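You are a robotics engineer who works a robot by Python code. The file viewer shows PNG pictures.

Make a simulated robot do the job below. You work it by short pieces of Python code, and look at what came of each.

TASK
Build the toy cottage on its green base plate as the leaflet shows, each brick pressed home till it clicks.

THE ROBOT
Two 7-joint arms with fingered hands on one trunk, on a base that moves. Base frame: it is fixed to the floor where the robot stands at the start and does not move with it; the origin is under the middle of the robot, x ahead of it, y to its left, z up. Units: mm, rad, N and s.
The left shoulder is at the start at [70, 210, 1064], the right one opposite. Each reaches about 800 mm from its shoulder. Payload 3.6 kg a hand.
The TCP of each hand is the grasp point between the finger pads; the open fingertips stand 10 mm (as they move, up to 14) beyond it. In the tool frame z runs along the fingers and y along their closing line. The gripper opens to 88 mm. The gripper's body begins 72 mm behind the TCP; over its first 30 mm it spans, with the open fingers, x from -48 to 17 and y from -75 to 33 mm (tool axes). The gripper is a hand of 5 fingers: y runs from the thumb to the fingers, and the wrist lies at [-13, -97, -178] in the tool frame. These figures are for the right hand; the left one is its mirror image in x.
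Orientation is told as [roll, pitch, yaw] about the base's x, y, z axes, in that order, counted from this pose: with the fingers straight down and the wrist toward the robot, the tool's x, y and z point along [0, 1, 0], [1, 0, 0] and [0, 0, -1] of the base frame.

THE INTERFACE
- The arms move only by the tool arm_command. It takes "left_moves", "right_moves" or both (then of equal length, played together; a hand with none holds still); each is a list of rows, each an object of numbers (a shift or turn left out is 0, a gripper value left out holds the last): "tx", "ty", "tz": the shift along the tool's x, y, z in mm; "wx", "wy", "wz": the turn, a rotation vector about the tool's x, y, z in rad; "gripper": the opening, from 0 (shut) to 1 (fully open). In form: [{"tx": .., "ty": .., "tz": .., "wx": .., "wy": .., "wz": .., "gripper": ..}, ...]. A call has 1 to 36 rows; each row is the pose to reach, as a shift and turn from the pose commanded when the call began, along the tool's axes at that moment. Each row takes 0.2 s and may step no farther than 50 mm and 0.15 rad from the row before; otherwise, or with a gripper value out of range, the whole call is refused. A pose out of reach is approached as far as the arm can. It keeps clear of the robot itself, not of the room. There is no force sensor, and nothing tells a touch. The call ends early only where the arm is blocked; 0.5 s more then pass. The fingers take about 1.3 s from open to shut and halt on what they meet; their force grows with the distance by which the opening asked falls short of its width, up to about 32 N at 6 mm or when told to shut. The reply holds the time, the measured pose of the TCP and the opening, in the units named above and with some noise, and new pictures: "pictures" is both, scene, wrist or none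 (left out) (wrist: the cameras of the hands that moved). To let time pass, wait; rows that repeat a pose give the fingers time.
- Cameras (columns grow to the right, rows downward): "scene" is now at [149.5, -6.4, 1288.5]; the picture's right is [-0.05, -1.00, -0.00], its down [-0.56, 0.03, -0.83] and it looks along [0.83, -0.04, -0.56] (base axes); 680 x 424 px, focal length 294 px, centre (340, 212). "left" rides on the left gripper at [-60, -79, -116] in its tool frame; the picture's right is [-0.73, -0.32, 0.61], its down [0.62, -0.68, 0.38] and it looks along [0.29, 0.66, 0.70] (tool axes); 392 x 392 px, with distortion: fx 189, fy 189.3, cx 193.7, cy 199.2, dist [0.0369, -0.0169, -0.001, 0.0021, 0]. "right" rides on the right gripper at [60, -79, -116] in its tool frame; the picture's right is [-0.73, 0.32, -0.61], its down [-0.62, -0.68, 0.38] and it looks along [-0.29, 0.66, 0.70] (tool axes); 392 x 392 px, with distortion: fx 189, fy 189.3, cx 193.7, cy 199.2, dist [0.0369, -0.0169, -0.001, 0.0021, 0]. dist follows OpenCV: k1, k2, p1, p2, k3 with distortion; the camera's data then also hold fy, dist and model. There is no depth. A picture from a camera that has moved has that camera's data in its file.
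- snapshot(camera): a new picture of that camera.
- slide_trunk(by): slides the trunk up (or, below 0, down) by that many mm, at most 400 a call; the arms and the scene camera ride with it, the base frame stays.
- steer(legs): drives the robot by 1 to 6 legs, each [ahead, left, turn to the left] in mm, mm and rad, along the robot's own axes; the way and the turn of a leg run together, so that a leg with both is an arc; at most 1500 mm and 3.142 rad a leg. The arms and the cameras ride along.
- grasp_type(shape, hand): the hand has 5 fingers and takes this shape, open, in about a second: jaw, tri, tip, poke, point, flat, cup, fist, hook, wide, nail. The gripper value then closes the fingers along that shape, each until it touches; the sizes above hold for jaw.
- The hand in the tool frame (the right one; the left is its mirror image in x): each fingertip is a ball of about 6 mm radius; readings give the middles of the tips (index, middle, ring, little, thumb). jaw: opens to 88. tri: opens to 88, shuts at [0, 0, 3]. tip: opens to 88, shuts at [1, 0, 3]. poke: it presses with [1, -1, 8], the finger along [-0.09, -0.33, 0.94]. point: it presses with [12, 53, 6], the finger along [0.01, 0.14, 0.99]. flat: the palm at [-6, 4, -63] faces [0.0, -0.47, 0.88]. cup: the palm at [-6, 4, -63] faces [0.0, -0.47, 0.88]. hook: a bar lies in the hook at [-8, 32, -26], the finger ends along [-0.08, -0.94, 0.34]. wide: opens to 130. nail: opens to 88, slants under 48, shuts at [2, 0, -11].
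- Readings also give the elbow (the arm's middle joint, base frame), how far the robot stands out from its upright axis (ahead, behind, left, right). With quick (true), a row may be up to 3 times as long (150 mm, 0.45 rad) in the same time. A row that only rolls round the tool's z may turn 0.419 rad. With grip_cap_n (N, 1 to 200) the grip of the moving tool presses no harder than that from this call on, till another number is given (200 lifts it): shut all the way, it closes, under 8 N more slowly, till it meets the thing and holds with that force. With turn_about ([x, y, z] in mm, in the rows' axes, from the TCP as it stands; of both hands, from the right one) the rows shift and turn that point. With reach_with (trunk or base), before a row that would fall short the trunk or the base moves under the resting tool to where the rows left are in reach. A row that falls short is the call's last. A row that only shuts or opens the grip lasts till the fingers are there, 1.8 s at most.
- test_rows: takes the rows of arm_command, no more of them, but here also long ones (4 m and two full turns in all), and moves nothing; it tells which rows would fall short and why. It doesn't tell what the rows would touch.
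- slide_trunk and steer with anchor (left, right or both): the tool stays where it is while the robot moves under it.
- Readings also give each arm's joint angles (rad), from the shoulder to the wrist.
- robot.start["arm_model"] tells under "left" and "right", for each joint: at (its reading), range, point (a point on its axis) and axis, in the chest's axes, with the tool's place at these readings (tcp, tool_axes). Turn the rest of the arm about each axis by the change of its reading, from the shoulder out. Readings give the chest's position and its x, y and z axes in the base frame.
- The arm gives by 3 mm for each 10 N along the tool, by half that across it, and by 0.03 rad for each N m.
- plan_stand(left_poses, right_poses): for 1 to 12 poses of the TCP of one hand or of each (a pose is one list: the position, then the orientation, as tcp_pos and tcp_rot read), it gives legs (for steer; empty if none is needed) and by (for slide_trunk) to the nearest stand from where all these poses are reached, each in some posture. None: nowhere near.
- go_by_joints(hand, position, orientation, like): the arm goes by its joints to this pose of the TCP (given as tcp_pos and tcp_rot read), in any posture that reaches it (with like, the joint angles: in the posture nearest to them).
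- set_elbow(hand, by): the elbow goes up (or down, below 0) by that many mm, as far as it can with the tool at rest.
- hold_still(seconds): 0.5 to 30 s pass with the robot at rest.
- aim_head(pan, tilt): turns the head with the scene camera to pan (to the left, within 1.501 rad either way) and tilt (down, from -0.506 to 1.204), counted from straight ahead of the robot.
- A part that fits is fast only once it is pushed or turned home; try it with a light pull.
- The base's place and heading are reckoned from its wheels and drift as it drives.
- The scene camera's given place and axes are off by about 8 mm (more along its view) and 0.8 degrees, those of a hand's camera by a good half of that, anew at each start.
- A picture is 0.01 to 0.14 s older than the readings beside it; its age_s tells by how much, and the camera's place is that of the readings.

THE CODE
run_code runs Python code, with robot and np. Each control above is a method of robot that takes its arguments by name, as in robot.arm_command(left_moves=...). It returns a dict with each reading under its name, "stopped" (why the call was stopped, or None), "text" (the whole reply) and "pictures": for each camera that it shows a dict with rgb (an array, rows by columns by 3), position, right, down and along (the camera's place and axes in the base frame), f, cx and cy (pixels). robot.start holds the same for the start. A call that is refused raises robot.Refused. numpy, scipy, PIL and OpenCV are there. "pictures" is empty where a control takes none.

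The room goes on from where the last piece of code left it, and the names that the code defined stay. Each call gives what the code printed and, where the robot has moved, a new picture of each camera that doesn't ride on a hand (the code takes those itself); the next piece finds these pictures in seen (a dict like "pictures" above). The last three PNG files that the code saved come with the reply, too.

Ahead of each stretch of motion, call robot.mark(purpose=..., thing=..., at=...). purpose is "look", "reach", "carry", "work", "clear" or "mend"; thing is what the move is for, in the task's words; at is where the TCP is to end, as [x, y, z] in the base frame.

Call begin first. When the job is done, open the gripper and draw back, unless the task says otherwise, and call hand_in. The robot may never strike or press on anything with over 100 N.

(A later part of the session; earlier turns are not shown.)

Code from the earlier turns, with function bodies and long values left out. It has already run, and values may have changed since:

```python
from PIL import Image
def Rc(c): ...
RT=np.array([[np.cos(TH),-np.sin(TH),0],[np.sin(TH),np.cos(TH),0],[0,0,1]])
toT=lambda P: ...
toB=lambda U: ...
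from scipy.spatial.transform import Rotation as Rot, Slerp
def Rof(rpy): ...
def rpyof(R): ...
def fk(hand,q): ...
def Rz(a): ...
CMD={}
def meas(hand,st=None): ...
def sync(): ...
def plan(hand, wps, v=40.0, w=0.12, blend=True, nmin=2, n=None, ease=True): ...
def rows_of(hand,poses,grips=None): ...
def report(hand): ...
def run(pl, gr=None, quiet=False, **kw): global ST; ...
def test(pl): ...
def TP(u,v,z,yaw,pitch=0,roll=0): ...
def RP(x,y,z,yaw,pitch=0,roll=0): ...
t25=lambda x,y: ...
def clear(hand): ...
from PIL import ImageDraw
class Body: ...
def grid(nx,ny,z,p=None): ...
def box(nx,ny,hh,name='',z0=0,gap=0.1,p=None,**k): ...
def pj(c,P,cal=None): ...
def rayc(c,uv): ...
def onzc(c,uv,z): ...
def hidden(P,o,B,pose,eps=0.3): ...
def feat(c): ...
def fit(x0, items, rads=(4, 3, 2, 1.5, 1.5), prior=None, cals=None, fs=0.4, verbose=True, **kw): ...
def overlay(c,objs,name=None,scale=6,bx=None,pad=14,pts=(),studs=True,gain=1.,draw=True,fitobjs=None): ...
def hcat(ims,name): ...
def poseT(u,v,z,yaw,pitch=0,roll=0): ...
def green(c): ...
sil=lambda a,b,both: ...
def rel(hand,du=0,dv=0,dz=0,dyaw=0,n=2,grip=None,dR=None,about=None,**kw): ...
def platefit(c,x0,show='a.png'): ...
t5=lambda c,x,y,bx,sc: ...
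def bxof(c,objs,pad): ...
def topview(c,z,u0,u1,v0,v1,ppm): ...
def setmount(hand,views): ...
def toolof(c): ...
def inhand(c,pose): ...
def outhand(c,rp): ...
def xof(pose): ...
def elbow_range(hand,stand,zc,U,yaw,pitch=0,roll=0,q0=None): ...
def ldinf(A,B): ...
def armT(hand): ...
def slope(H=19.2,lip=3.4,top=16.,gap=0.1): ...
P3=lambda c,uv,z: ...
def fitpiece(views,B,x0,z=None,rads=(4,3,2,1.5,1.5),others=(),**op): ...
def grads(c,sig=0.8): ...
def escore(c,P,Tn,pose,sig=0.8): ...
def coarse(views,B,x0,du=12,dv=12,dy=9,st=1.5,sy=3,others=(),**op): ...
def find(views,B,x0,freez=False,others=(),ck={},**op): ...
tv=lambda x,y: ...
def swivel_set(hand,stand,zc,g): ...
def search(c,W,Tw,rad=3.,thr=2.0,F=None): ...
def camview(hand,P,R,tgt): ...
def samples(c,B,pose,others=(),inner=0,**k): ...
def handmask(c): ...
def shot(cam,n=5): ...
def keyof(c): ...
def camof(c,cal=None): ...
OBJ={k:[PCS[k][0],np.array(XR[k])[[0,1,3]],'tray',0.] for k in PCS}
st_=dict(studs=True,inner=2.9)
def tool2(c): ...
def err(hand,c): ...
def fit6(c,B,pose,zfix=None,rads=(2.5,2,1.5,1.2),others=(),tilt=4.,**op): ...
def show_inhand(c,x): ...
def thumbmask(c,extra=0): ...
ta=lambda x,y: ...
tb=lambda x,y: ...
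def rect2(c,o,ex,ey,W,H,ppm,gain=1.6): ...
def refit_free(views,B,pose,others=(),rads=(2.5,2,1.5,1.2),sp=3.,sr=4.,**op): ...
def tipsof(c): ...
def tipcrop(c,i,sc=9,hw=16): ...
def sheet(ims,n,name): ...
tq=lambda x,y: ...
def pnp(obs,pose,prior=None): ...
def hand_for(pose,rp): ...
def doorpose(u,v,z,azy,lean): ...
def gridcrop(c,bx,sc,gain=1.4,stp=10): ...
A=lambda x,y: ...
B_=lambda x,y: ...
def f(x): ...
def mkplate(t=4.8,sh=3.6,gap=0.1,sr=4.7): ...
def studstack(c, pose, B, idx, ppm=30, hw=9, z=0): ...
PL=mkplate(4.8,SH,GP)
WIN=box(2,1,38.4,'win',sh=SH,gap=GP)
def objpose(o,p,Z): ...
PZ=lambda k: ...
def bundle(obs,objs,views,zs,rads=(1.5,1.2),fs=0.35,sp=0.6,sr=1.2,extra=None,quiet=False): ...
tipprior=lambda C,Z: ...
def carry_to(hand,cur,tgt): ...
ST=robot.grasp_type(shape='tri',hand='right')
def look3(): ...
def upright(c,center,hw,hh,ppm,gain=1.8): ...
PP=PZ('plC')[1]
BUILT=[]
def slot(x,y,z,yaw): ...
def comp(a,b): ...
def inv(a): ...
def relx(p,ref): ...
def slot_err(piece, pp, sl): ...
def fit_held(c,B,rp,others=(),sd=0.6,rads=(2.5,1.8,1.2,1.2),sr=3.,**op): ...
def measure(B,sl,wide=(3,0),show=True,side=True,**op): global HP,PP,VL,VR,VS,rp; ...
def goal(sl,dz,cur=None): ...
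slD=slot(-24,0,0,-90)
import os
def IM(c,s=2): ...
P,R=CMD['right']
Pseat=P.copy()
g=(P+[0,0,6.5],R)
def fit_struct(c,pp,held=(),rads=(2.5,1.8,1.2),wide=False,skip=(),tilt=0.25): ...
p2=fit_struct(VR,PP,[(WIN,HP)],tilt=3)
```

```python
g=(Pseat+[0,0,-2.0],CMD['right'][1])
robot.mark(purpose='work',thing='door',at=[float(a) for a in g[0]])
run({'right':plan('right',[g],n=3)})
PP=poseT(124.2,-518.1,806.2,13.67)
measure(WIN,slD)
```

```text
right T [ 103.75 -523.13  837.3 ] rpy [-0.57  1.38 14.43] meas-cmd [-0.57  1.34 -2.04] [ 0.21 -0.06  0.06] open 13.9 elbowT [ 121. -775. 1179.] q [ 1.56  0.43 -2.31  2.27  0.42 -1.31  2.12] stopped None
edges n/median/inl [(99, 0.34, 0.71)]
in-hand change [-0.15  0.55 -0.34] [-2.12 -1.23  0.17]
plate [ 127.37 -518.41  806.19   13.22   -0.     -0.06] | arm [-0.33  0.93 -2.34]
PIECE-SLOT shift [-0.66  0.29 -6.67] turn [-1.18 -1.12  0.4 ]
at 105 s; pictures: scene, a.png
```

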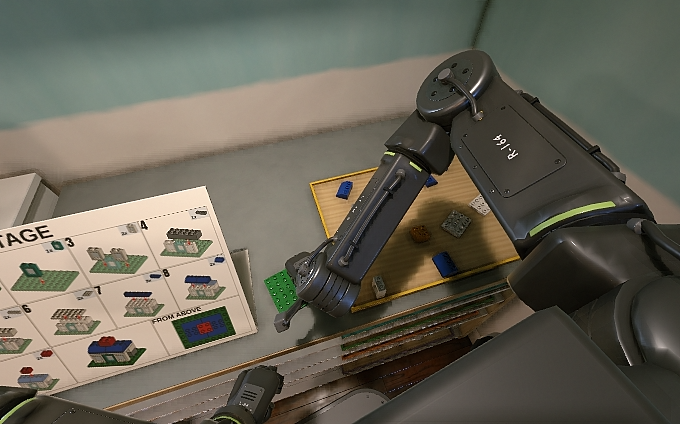

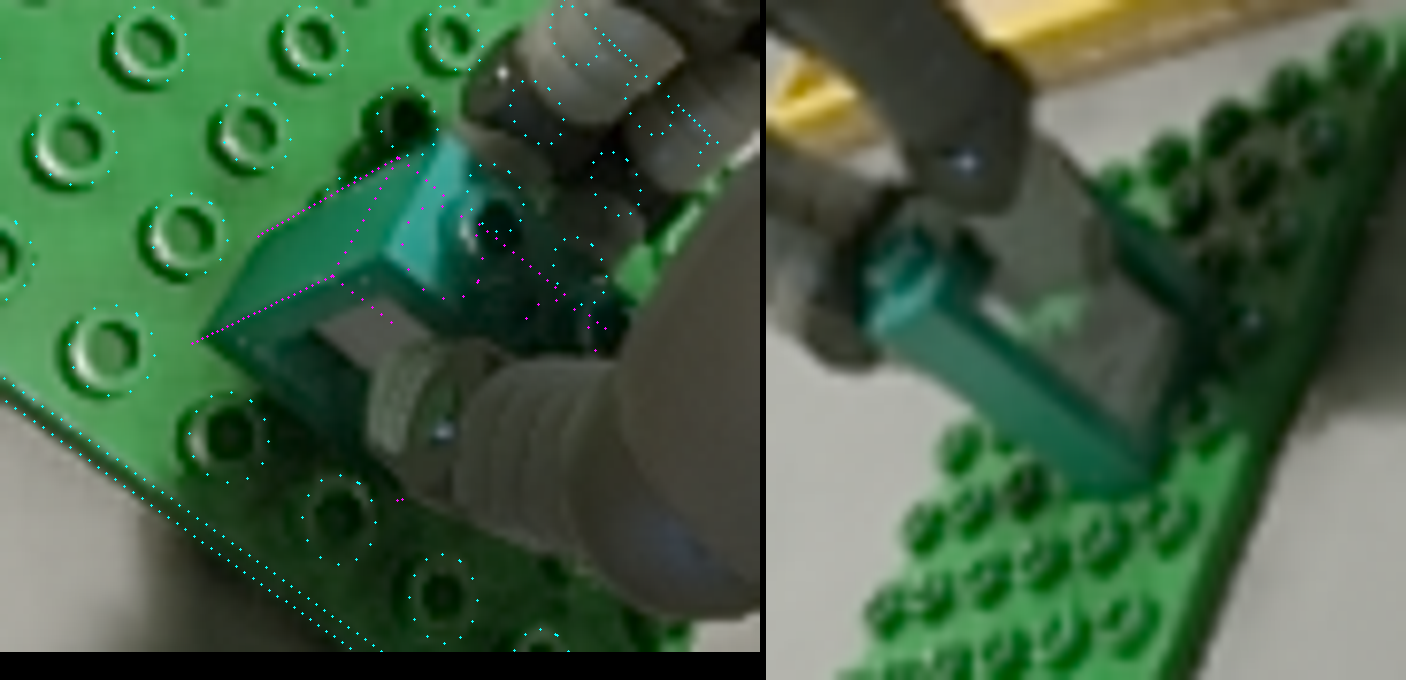

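```python
P,R=CMD['right']
g=(P+[0,0,32],R)
robot.mark(purpose='clear',thing='door',at=[float(a) for a in g[0]])
ps=[(P,R),(P+[0,0,1],R)]+[(P+[0,0,z],R) for z in (10,24,32)]
run({'right':ps},{'right':[0.27,0.34,0.34,0.34,0.34]})
BUILT.append((WIN,slD,'door'))
def check(name,show=True,wide=(4,1.5),side=True):
    # free fit of one mounted piece against the rest
    global PP,VR,VS,VL
    VR,VS,VL=look3(); i=[b[2] for b in BUILT].index(name); B,sl,_=BUILT[i]
    PP=fit_struct(VR,PP,[(B,comp(PP,sl))],wide=wide,skip=(name,))
    oth=[(b,comp(PP,s_)) for b,s_,n_ in BUILT if n_!=name]; p0=comp(PP,sl)
    mk=lambda x:(p0[0]+x[:3],Rot.from_rotvec(x[3:],degrees=True).as_matrix()@p0[1])
    x=fit(np.zeros(6),lambda x:[(VR,B,mk(x),oth,st_)],rads=(2.5,1.8,1.2,1.2),prior=lambda x:0.35*x/np.array([0.7,0.7,5,2,2,1]))
    print('plate',xof(PP),name,'vs slot',slot_err(mk(x),PP,sl))
    if show:
        objs=[(B,p0),(PL,PP)]+oth; ims=[overlay(VR,objs,None,760,gain=1.6,pad=25,fitobjs=objs[:1])]
        if side: ims.append(overlay(VL,objs,None,680,gain=1.6,pad=14,fitobjs=objs[:1],draw=False))
        hcat(ims,'a.png')
check('door')
print(OBJ['win1'][1],OBJ['win2'][1],PZ('win1'))
```

```text
right T [ 103.32 -526.18  868.4 ] rpy [-0.57  1.26 14.43] meas-cmd [-1.01 -1.7  -2.94] [ 0.24 -0.17  0.06] open 27.5 elbowT [ 119. -787. 1201.] q [ 1.63  0.47 -2.26  2.34  0.5  -1.33  2.08] stopped None
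edges n/median/inl [(129, 0.14, 0.89)]
plate [ 125.99 -518.31  805.97   13.28    0.16    0.09] door vs slot (array([ 0.11,  0.18, -0.1 ]), array([ 0.11, -0.4 ,  0.34]))
[  61.26 -668.9    -1.83] [  210.44 -1079.63   -86.46] (<Body object at 0x7fab4fe81880>, (array([ 867.96, -588.5 ,  806.06]), array([[ 0.74, -0.67,  0.  ],
       [ 0.67,  0.74,  0.  ],
       [ 0.  ,  0.  ,  1.  ]])))
at 107 s; pictures: scene, a.png
```

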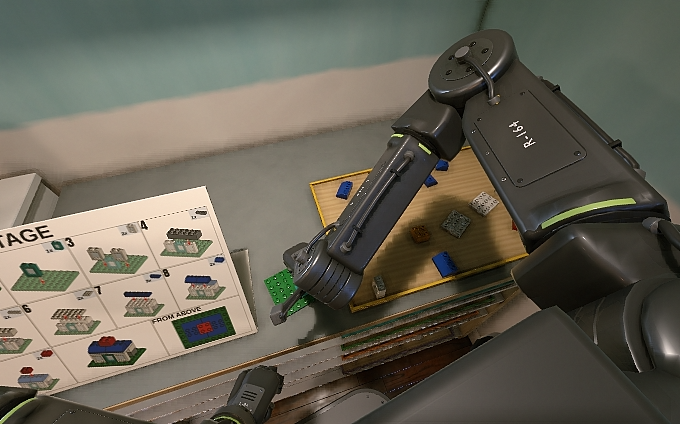

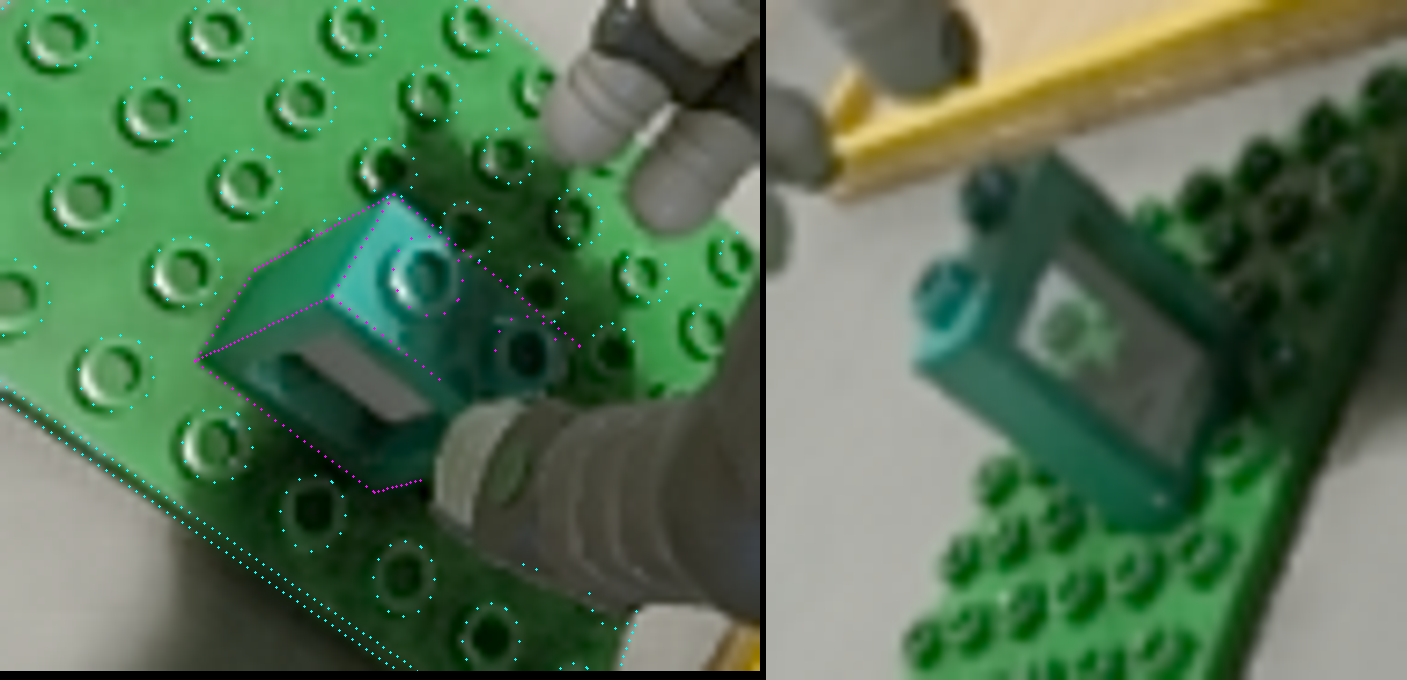

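```python
print(np.array(VR['tips']))
RY180=Rot.from_rotvec([0,np.pi,0]).as_matrix()
def grasp_pose(pose,off,yawh):
    # hand straight down at T-yaw yawh, piece origin at tool coords off
    R=RT@Rof(np.radians([0,0,yawh])); return pose[0]-R@np.array(off,float),R
gw=grasp_pose(PZ('win1')[1],[0,0,38],88.2); print(toT(gw[0]))
pl=plan('right',[TP(75,-630,876,70),(gw[0]+[0,0,16],gw[1])],v=36,w=0.125); print(len(pl))
r_=test({'right':pl+[gw]})
```

```text
[[  7.5  21.2   4.5]
 [ -7.1  20.4   3.9]
 [-21.   -5.2 -46.4]
 [-31.9  -7.  -51.6]
 [ -0.1 -20.6   2.8]]
[  61.26 -668.9   844.06]
12
every row is in reach
right fingertips at the last pose, as now bent (base frame): [[849.0, -577.0, 839.0], [859.0, -568.0, 839.0], [887.0, -579.0, 889.0], [896.0, -573.0, 895.0], [882.0, -604.0, 840.0]]
at 107 s; pictures: scene
```

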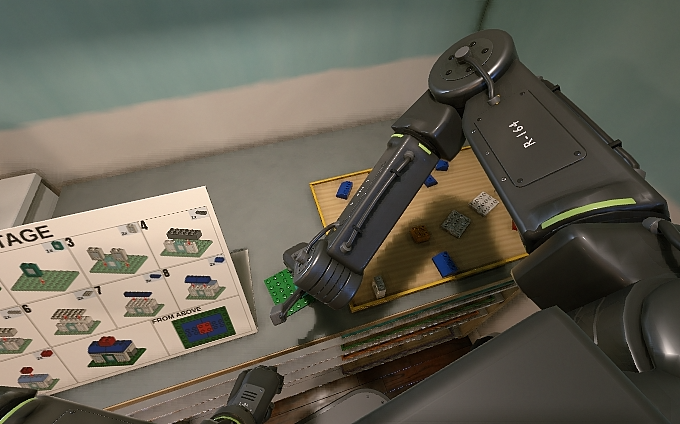

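```python
robot.mark(purpose='reach',thing='window',at=[float(a) for a in gw[0]])
run({'right':pl},{'right':0.32})
def locate(key,B=None,show=True,ck=dict(du=5,dv=5,dy=4,st=1.,sy=2),z=None,others=(),**op):
    global VR,TG
    VR=shot('right'); VR['m2']=thumbmask(VR,1); B,p=PZ(key); x=xof(p)
    x=find([VR],B,[x[0],x[1],z or x[2],x[3]],freez=True,ck=ck,others=others,**dict(st_,**op)); TG=poseT(*x)
    print(key,'found',x,'sd',fit.sd,'arm',err('right',VR)); ih=inhand(VR,TG); print('in tool',ih[0],'rot',Rot.from_matrix(ih[1]).as_euler('zyx',degrees=True))
    if show: overlay(VR,[(B,TG)],'a.png',760,gain=1.5,pad=30,pts=tipsof(VR))
    return x
xw=locate('win1')
```

```text
right T [  62.17 -670.61  857.3 ] rpy [ 0.06  0.11 88.11] meas-cmd [ 0.91 -1.71 -2.76] [-0.11  0.06 -0.09] open 26.1 elbowT [ -36. -982. 1210.] q [ 1.82  1.28 -2.54  2.27  1.59 -0.41 -0.7 ] stopped None
edges n/median/inl [(132, 0.16, 0.84)]
win1 found [  60.17 -668.99  804.67   -1.59] sd [0.16 0.24 0.4  0.29] arm [-0.06 -1.91 -3.13]
in tool [ 0.07  2.01 51.9 ] rot [-179.6     0.06 -179.99]
at 111 s; pictures: scene, a.png
```

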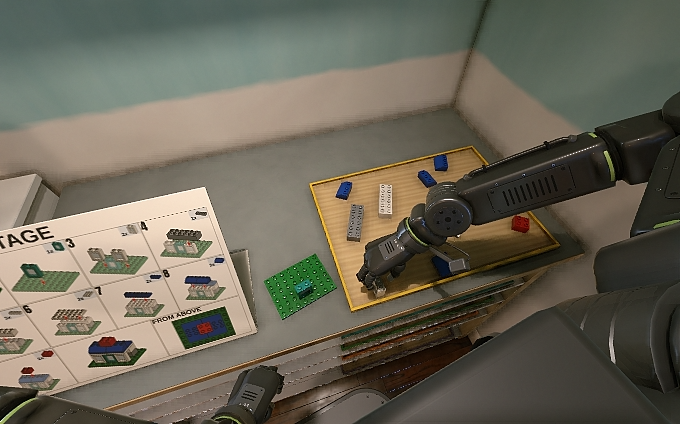

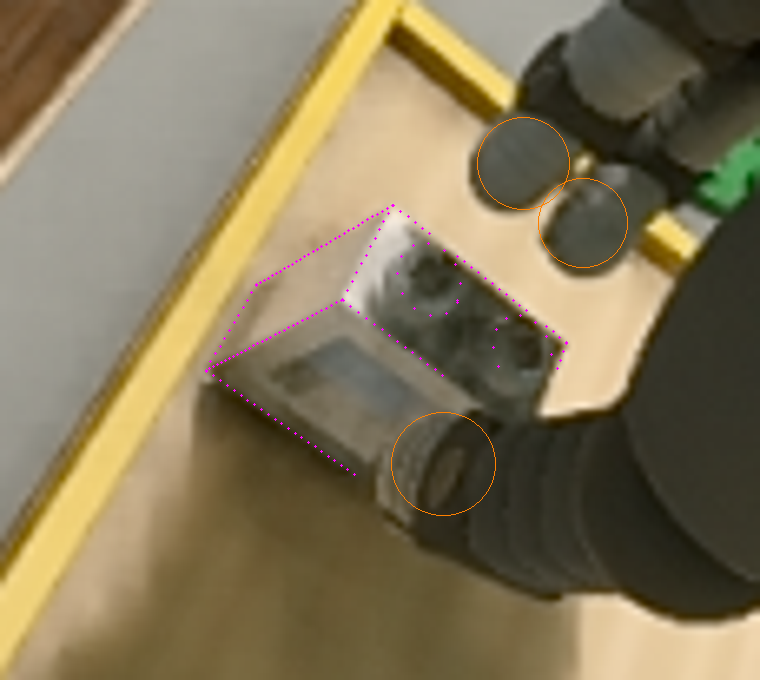

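```python
def to_grasp(off,rot=RY180,pose=None):
    # hand command so that the measured piece (TG, seen in VR) comes to lie at off/rot in the tool
    pose=pose or TG; want=hand_for(pose,(np.array(off,float),rot)); cur=toolof(VR); return carry_to('right',cur,want)
print(Rot.from_matrix(inhand(VR,TG)[1]@RY180.T).as_rotvec(degrees=True), Rot.from_matrix(inhand(VR,TG)[1]).as_rotvec(degrees=True))
g=to_grasp([0,0,38.2],rot=inhand(VR,TG)[1]); print(toT(g[0]),toT(CMD['right'][0]))
run({'right':plan('right',[g],n=3)})
OBJ['win1'][1][:]=xw[[0,1,3]]
xw=locate('win1',ck=dict(du=2,dv=2,dy=0,st=1,sy=2))
```

```text
[ 0.01 -0.06 -0.4 ] [  0.63 179.94   0.01]
[  61.25 -666.89  846.37] [  61.26 -668.9   860.06]
right T [  60.85 -668.23  844.  ] rpy [ 0.06  0.11 88.11] meas-cmd [-0.39 -1.34 -2.37] [-0.11  0.06 -0.09] open 26.1 elbowT [ -32. -976. 1195.] q [ 1.71  1.27 -2.45  2.25  1.54 -0.4  -0.67] stopped None
edges n/median/inl [(123, 0.18, 0.9)]
win1 found [  61.   -668.77  805.51   -1.57] sd [0.16 0.24 0.37 0.28] arm [-0.04 -0.53 -1.99]
in tool [ 0.51 -2.13 39.25] rot [-179.68   -0.04  179.92]
at 112 s; pictures: scene, a.png
```

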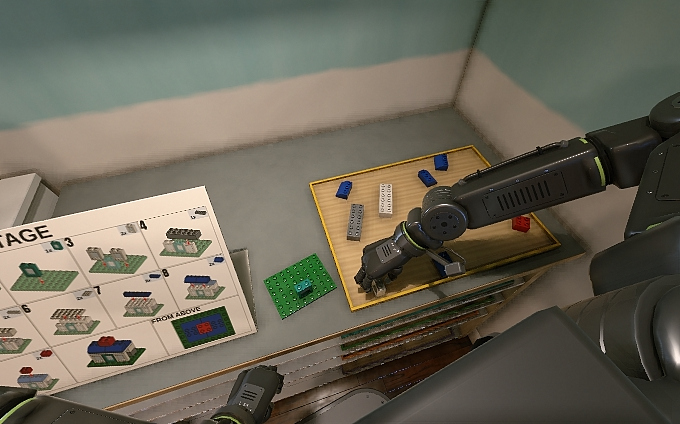

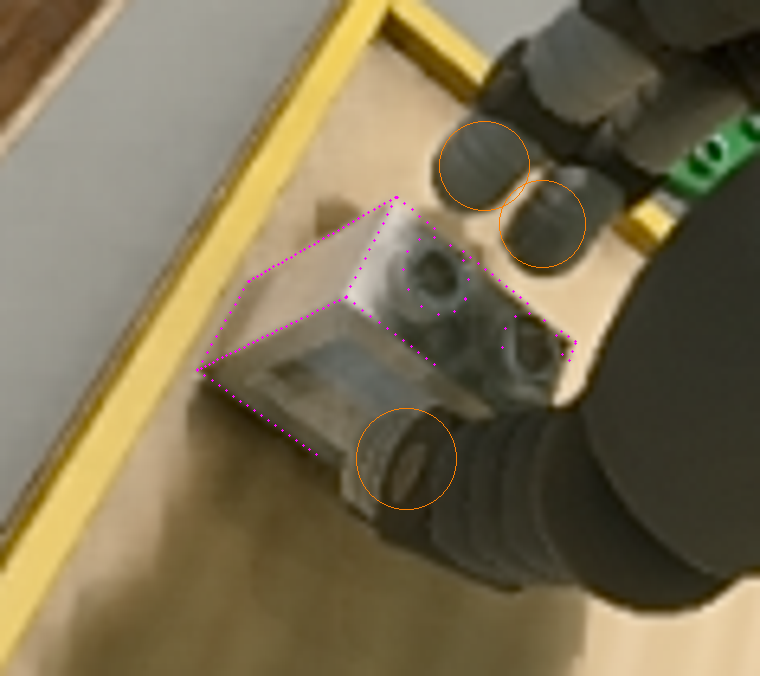

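```python
g=to_grasp([0.3,-0.4,38.0],rot=inhand(VR,TG)[1])
run({'right':[g]*5},{'right':[0.28,0.24,0.20,0.17,0.145]},grip_cap_n=8)
VR=shot('right'); VR['m2']=thumbmask(VR,1)
rp=(np.array([0.3,-0.4,38.0]),RY180); HP=fit_held(VR,WIN,rp,sd=1.0); rp=inhand(VR,HP); print(rp[0],Rot.from_matrix(rp[1]@RY180.T).as_rotvec(degrees=True),xof(HP),np.array(VR['tips']))
overlay(VR,[(WIN,HP)],'a.png',760,gain=1.5,pad=30,pts=tipsof(VR));
```

```text
right T [  61.94 -669.84  844.  ] rpy [-0.06  0.11 88.11] meas-cmd [ 0.96 -1.22 -1.11] [-0.12 -0.05 -0.09] open 15.7 elbowT [ -33. -977. 1196.] q [ 1.71  1.28 -2.45  2.25  1.55 -0.4  -0.69] stopped None
edges n/median/inl [(123, 0.14, 0.8)]
in-hand change [ 0.31 -0.24 -0.44] [ 1.3   0.47 -0.42]
[ 0.77 -1.08 37.56] [ 1.3   0.47 -0.42] [  61.3  -669.58  806.78   -1.5     0.37   -1.22] [[  5.9  12.    3.1]
 [ -7.5  12.5   2.7]
 [-21.   -5.2 -49.9]
 [-30.7  -5.8 -56.3]
 [  0.7 -12.1   2. ]]
at 114 s; pictures: scene, a.png
```

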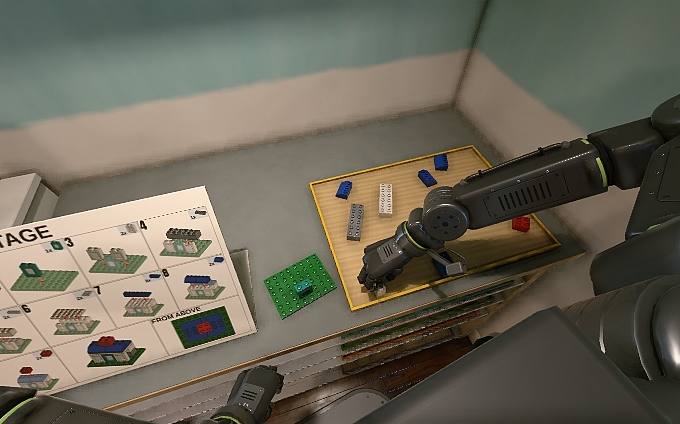

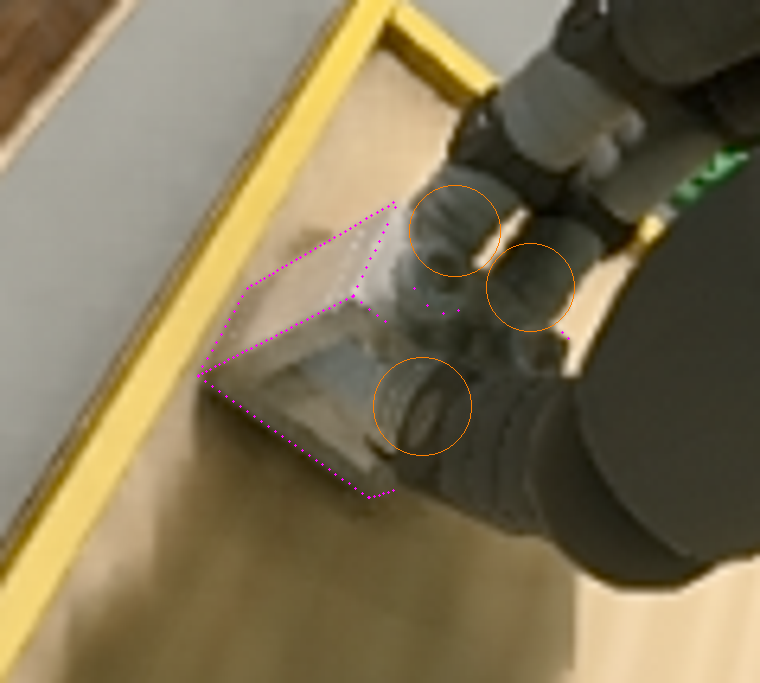

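```python
slW1=slot(-24,-32,0,-90); slW2=slot(-24,32,0,-90)
def hover(sl,off,rp_=None):
    return hand_for(comp(PP,(sl[0]+np.array(off,float),sl[1])),rp_ or rp)
gh=hover(slW1,[0,-3,10.5]); print(toT(gh[0]),np.degrees(rpyof(RT.T@gh[1])))
P,R=CMD['right']
pl=plan('right',[(P+[0,0,26],R),TP(100,-595,874,35),gh],v=30,w=0.12); print(len(pl))
r_=test({'right':pl})
if 'every row is in reach' in r_['text']:
    robot.mark(purpose='carry',thing='window',at=[float(a) for a in hover(slW1,[0,0,0])[0]])
    run({'right':pl}); measure(WIN,slW1)
```

```text
[ 111.15 -558.33  854.06] [-0.38 -1.14 12.87]
13
every row is in reach
right fingertips at the last pose, as now bent (base frame): [[827.0, -460.0, 850.0], [840.0, -467.0, 850.0], [840.0, -491.0, 903.0], [849.0, -497.0, 909.0], [821.0, -484.0, 850.0]]
right T [ 112.28 -558.12  853.8 ] rpy [-0.23 -1.15 12.82] meas-cmd [ 1.13  0.21 -0.26] [ 0.14  0.03 -0.04] open 15.1 elbowT [  80. -861. 1131.] q [ 1.33  0.73 -2.05  2.36  0.3  -1.41  1.83] stopped None
edges n/median/inl [(115, 0.19, 0.89)]
in-hand change [-0.32 -0.47  0.6 ] [ 0.76 -0.8   1.29]
plate [ 126.46 -519.39  805.75   13.28   -0.2    -0.18] | arm [ 0.42 -0.21 -0.02]
PIECE-SLOT shift [-1.27 -2.97 10.32] turn [-0.43  1.11 -1.36]
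at 117 s; pictures: scene, a.png
```

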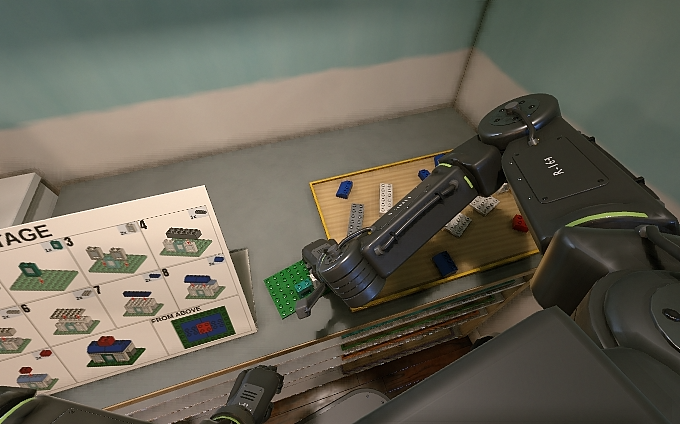

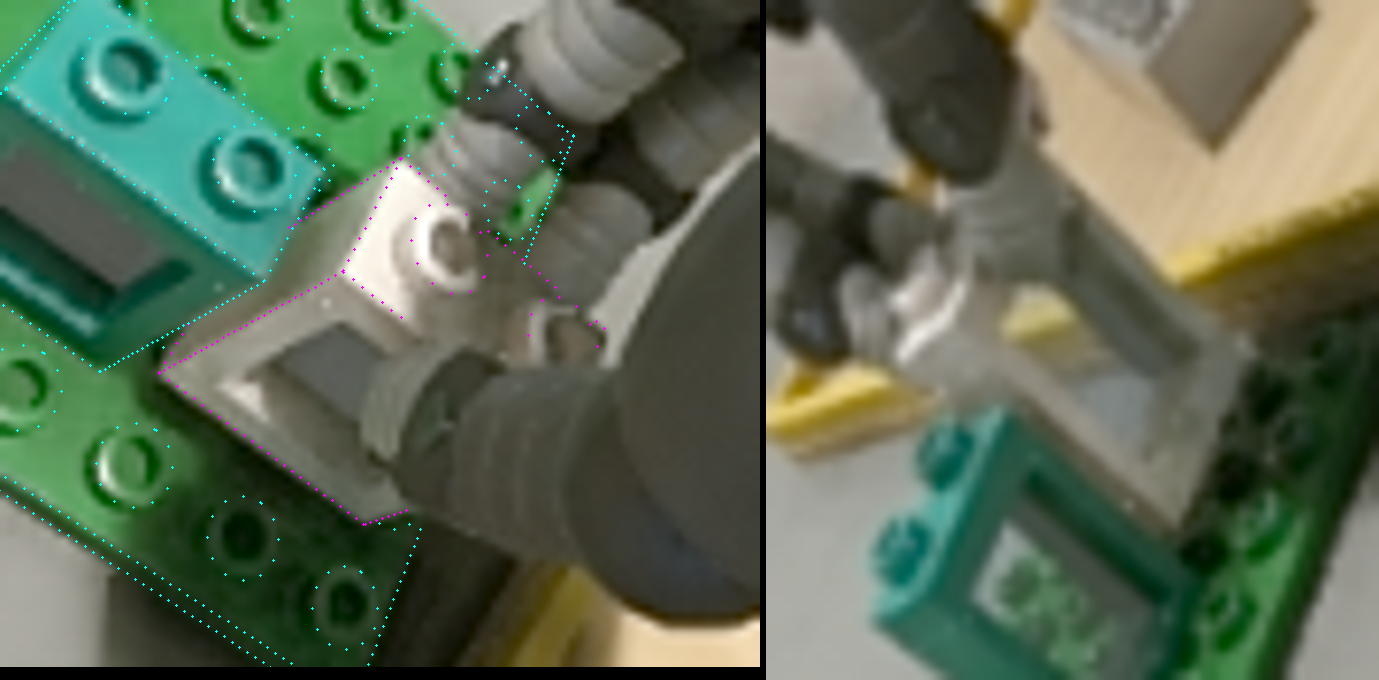

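```python
g=goal(slW1,6.0)
run({'right':plan('right',[g],n=2)}); measure(WIN,slW1)
```

```text
right T [ 110.66 -555.18  848.5 ] rpy [-0.06 -2.12 14.2 ] meas-cmd [-0.39  0.4  -1.26] [-0.14  0.1  -0.02] open 15.1 elbowT [  80. -856. 1126.] q [ 1.31  0.72 -2.06  2.35  0.25 -1.4   1.83] stopped None
edges n/median/inl [(100, 0.17, 0.9)]
in-hand change [-0.25  0.05  0.18] [ 0.25  0.35 -1.1 ]
plate [ 125.96 -517.77  806.76   13.18   -0.16   -0.01] | arm [-0.87  0.84 -0.67]
PIECE-SLOT shift [-0.53  0.26  4.62] turn [0.15 0.28 1.2 ]
at 118 s; pictures: scene, a.png
```

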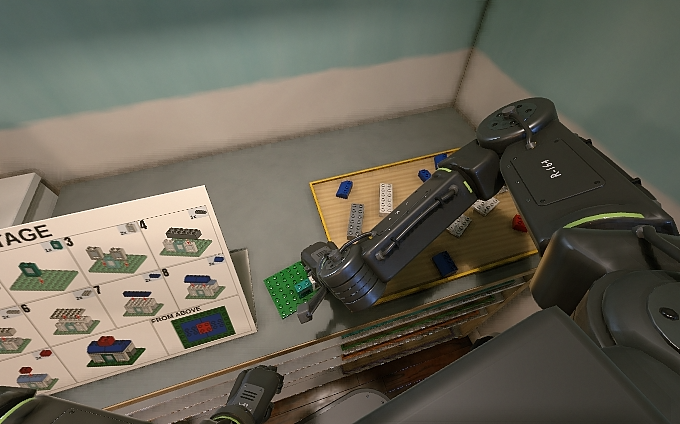

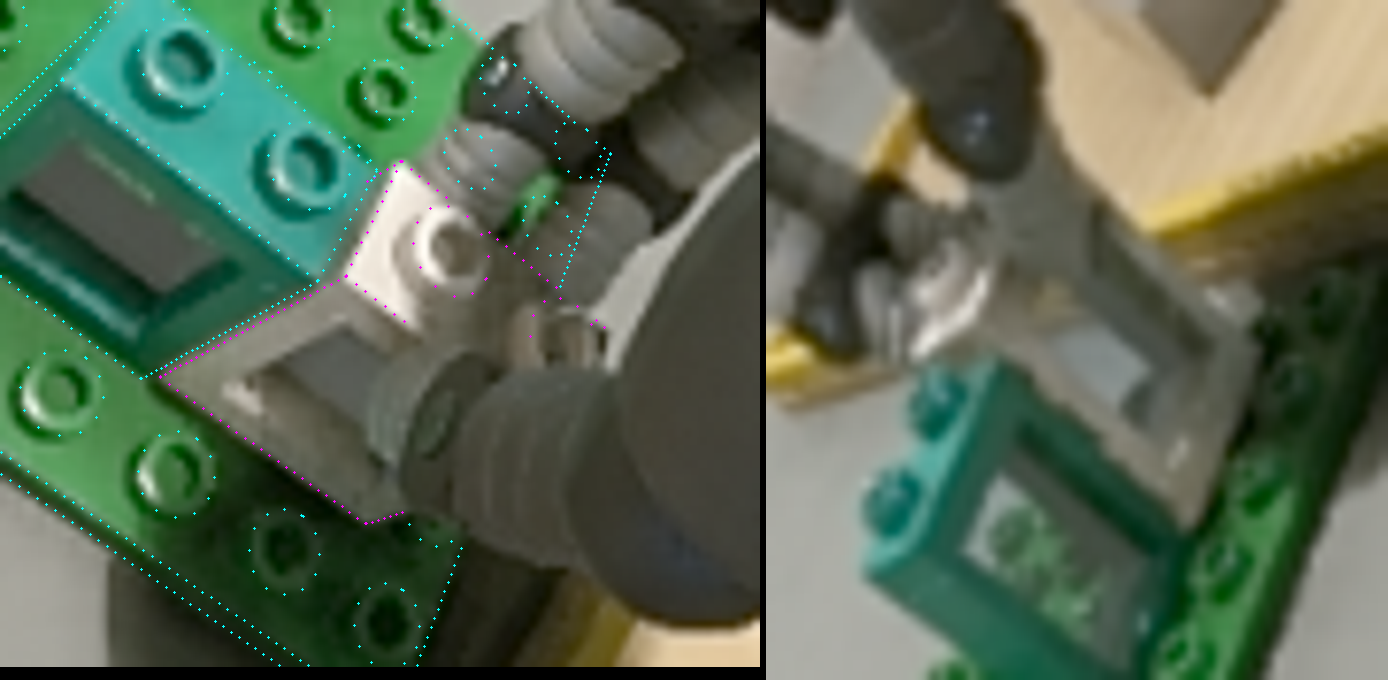

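```python
P,R=CMD['right']; ex=PP[1][:,0]; R2=Rz(np.radians(-0.6))@R
g=(P+0.5*ex+[0,0,-7.5],R2)
robot.mark(purpose='work',thing='window',at=[float(a) for a in g[0]])
run({'right':[(P+0.5*ex+[0,0,-1.5],R2),(P+0.5*ex+[0,0,-4.8],R2),g]}); measure(WIN,slW1)
```

```text
right T [ 110.95 -555.17  843.9 ] rpy [ 0.11 -2.35 13.62] meas-cmd [-0.59  0.29  1.64] [ 0.09 -0.08  0.01] open 15.6 elbowT [  79. -856. 1122.] q [ 1.3   0.72 -2.06  2.33  0.23 -1.39  1.84] stopped None
edges n/median/inl [(100, 0.23, 0.89)]
in-hand change [ 0.1   0.51 -0.37] [0.22 0.47 0.41]
plate [ 125.73 -518.35  806.81   13.28   -0.16   -0.09] | arm [-0.92  0.27  1.63]
PIECE-SLOT shift [ 0.64  0.08 -0.89] turn [0.73 0.35 0.24]
at 119 s; pictures: scene, a.png
```

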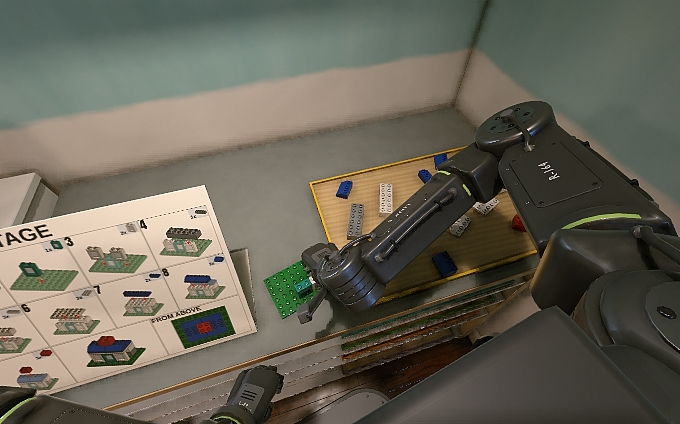

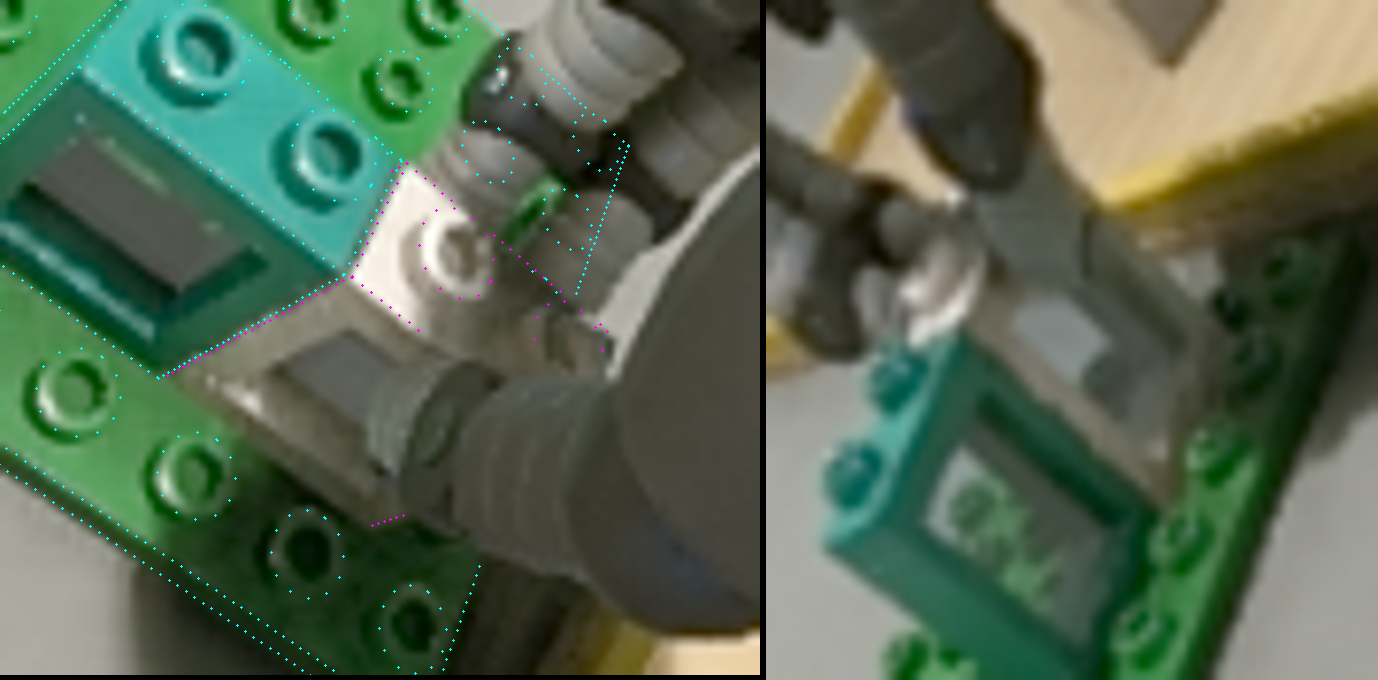

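```python
P,R=CMD['right']; Pseat=P.copy(); PP0=PP
run({'right':[(P+[0,0,-1.0],R),(P+[0,0,-1.0],R),(P+[0,0,3],R),(P+[0,0,5.8],R)]})
def pulled(B,sl,show=True):
    global PP,HP,rp
    e,w=measure(B,sl,show=show); p2=fit_struct(VR,PP,[(B,HP)],tilt=3); print('free plate',xof(p2),'rel',slot_err(HP,p2,sl))
pulled(WIN,slW1)
```

```text
right T [ 112.35 -554.58  846.6 ] rpy [ 0.17 -2.23 13.74] meas-cmd [ 0.81  0.88 -1.46] [0.11 0.05 0.13] open 15.5 elbowT [  77. -858. 1127.] q [ 1.32  0.72 -2.07  2.34  0.24 -1.39  1.85] stopped None
edges n/median/inl [(101, 0.21, 0.92)]
in-hand change [-0.49 -0.33  0.74] [ 0.22 -1.67 -0.71]
plate [ 125.63 -519.17  808.46   13.72    0.17   -1.34] | arm [-0.07  0.72 -1.15]
PIECE-SLOT shift [ 0.58  0.26 -0.78] turn [0.35 0.37 0.36]
free plate [ 125.6  -519.18  808.52   13.69    0.19   -1.43] rel (array([ 0.63,  0.25, -0.9 ]), array([0.43, 0.36, 0.39]))
at 120 s; pictures: scene, a.png
```

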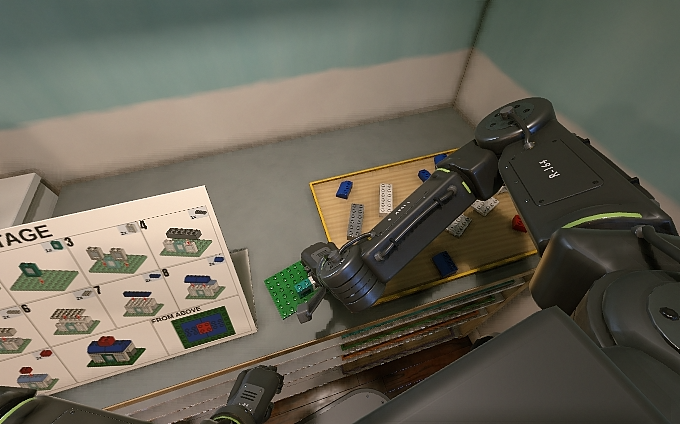

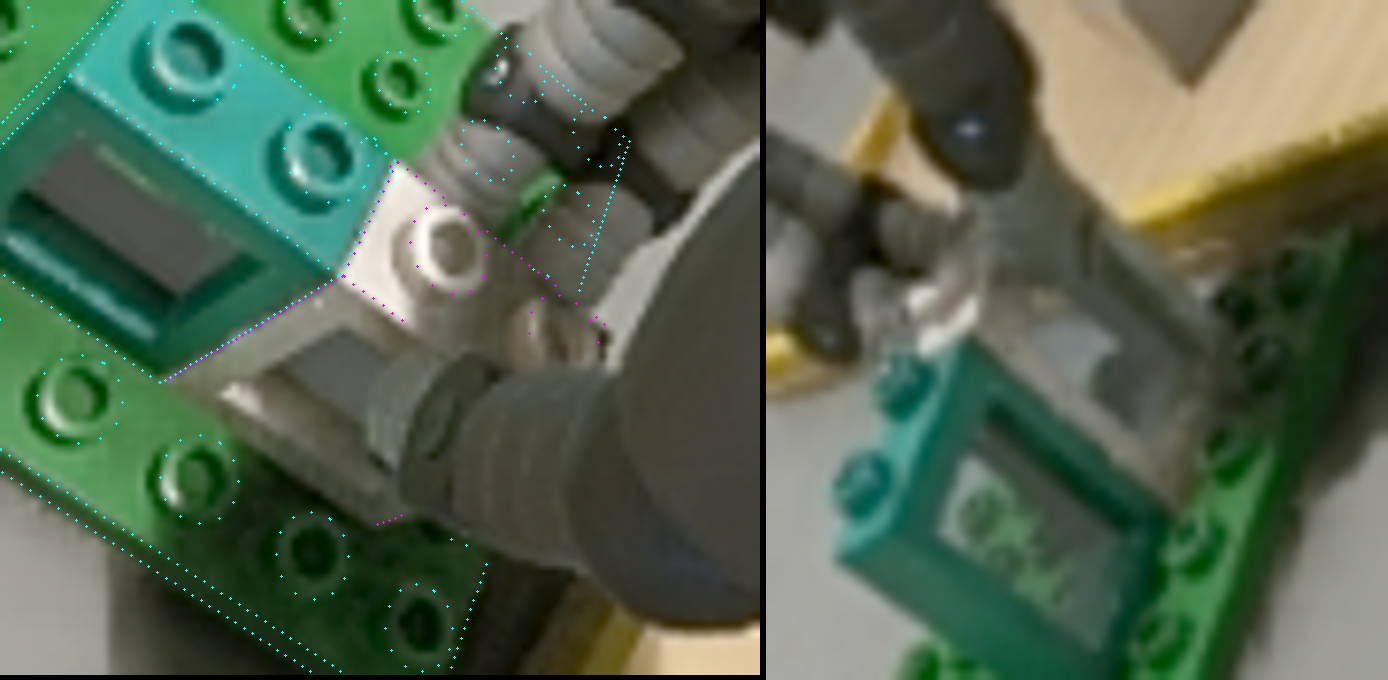

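```python
def arm_pts():
    q=ST['right_joint angles']; p,R,pts=fk('right',q); Cx=np.array(ST['chest axes']).T; c=np.array(ST['chest position']); return toT(pts@Cx.T+c)
W=arm_pts(); print(W.round())
L1=np.linalg.norm(W[3]-W[1]); L2=np.linalg.norm(W[5]-W[3]); print(L1,L2)
def elbow_circle(pose):
    w=toT(pose[0]+pose[1]@np.array([-13,-97,-178.])); s=arm_pts()[1]; d=np.linalg.norm(w-s); a=(L1**2-L2**2+d*d)/(2*d); r=np.sqrt(max(0,L1**2-a*a)); n=(w-s)/d; c=s+a*n
    print('wrist',w.round(),'d %.0f r %.0f'%(d,r),'min v %.0f'%(c[1]-r*np.sqrt(1-n[1]**2)))
gw=grasp_pose(PZ('win2')[1],[0,0,38],3.5); elbow_circle(gw)
P,R=CMD['right']
pl=[(Pseat+[0,0,2.8],R)]*3+[(Pseat+[0,0,12],R)]
CM=CMD['right']; CMD['right']=pl[-1]
pl2=plan('right',[(Pseat+[0,0,36],R),TP(190,-1000,895,5),(gw[0]+[0,0,18],gw[1])],v=46,w=0.125); CMD['right']=CM
pl=pl+pl2; print(len(pl)); r_=test({'right':pl+[gw]})
```

```text
[[-187. -639. 1203.]
 [-178. -707. 1203.]
 [-103. -758. 1185.]
 [  81. -856. 1127.]
 [  75. -769. 1082.]
 [  12. -592. 1022.]
 [  46. -583.  979.]]
308.07169129601584 292.62718737902634
wrist [  114. -1099.  1022.] d 521 r 150 min v -1008
18
every row is in reach
right fingertips at the last pose, as now bent (base frame): [[1263.0, -767.0, 840.0], [1274.0, -777.0, 840.0], [1274.0, -797.0, 898.0], [1280.0, -805.0, 902.0], [1252.0, -789.0, 841.0]]
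at 120 s; pictures: scene
```

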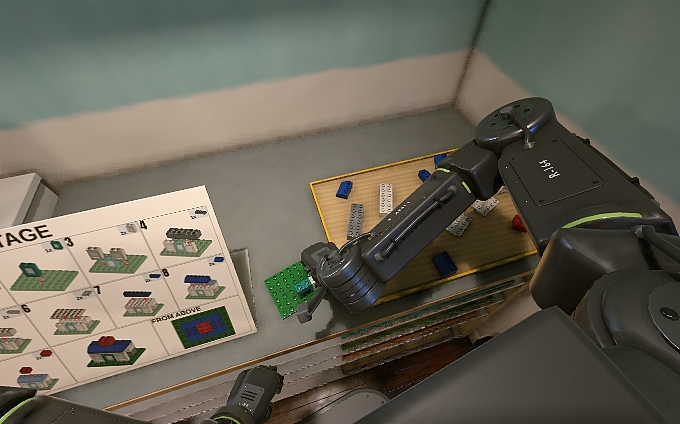

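```python
c=VS; im=Image.fromarray(np.clip(255*(c['rgb']/255)**(1/1.6),0,255).astype(np.uint8)).crop((400,40,640,290)); sc=4.5
im=im.resize((int(im.width*sc),int(im.height*sc)),Image.BICUBIC); D=ImageDraw.Draw(im)
for v,col in [(-1110,'red'),(-1160,'cyan'),(-1200,'yellow')]:
    for u in range(0,560,20):
        q=(pj(c,toB([u,v,801.5]))+0.5-[400,40])*sc; D.ellipse([q[0]-2,q[1]-2,q[0]+2,q[1]+2],fill=col)
im.save('a.png'); print(os.listdir('pics')[-10:])
```

```text
['374_right.png', '605_left.json', '724_right.png', '120_left.json', '544_right.json', '620_scene.png', '084_left.png', '636_scene.png', '588_left.json', '671_scene.png']
at 120 s; pictures: a.png
```

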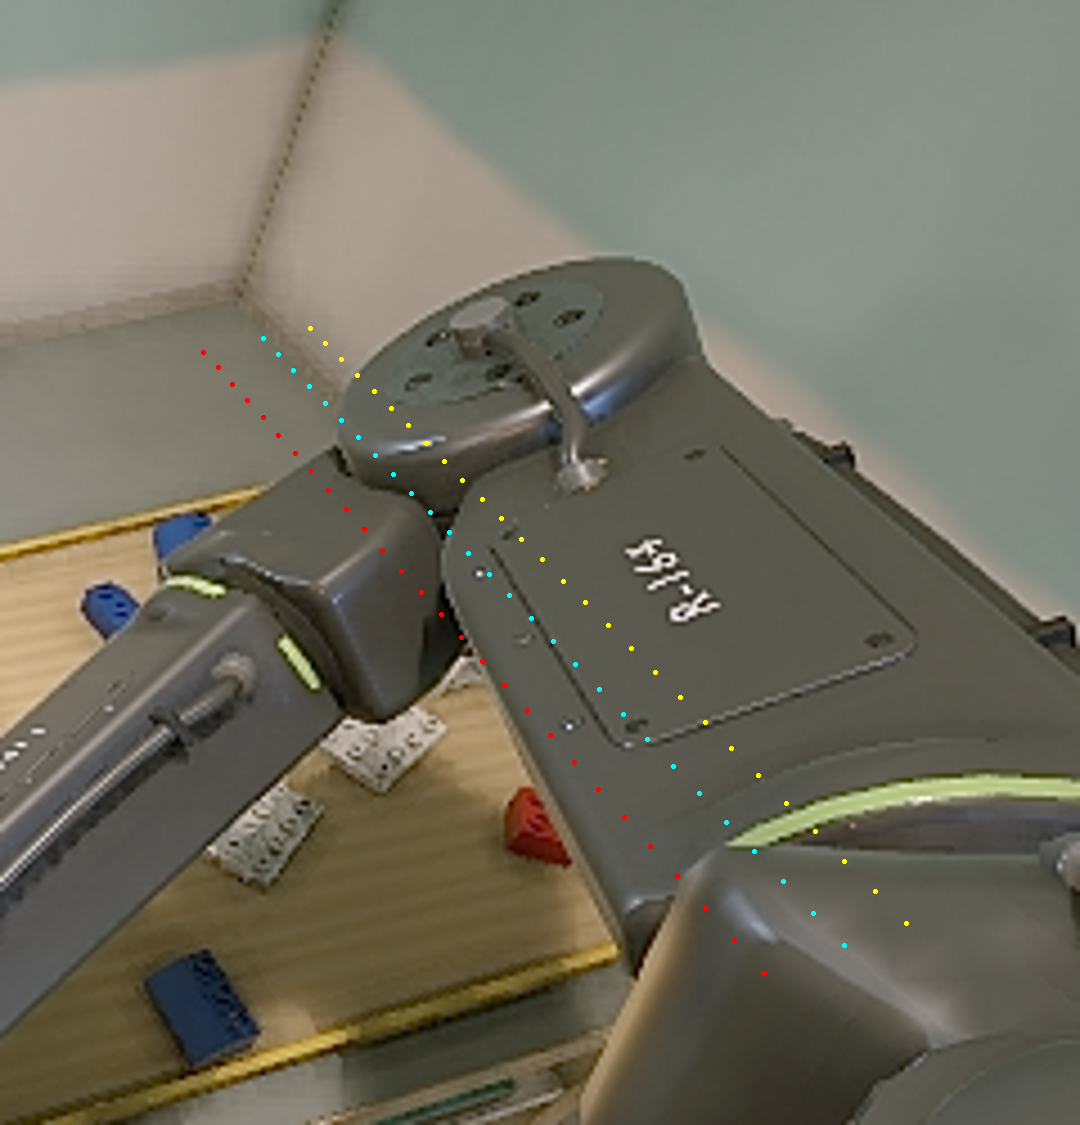

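```python
robot.mark(purpose='clear',thing='window',at=[float(a) for a in Pseat+[0,0,30]])
CM=CMD['right']
first=[(Pseat+[0,0,2.8],R)]*3+[(Pseat+[0,0,12],R),(Pseat+[0,0,30],R)]
run({'right':first},{'right':[0.145,0.26,0.32,0.32,0.32]})
PP=poseT(125.7,-518.5,806.3,13.4); BUILT.append((WIN,slW1,'win1')); check('win1')
```

```text
right T [ 111.39 -556.3   871.4 ] rpy [ 0.17 -2.29 13.74] meas-cmd [-0.15 -0.83 -0.86] [ 0.13 -0.01  0.13] open 28.8 elbowT [  85. -852. 1150.] q [ 1.41  0.72 -2.09  2.4   0.31 -1.41  1.86] stopped None
edges n/median/inl [(100, 0.16, 0.96)]
plate [ 125.96 -518.06  805.83   13.64   -0.13    0.06] win1 vs slot (array([ 0.43,  0.  , -0.98]), array([0.21, 0.3 , 0.01]))
at 123 s; pictures: scene, a.png
```

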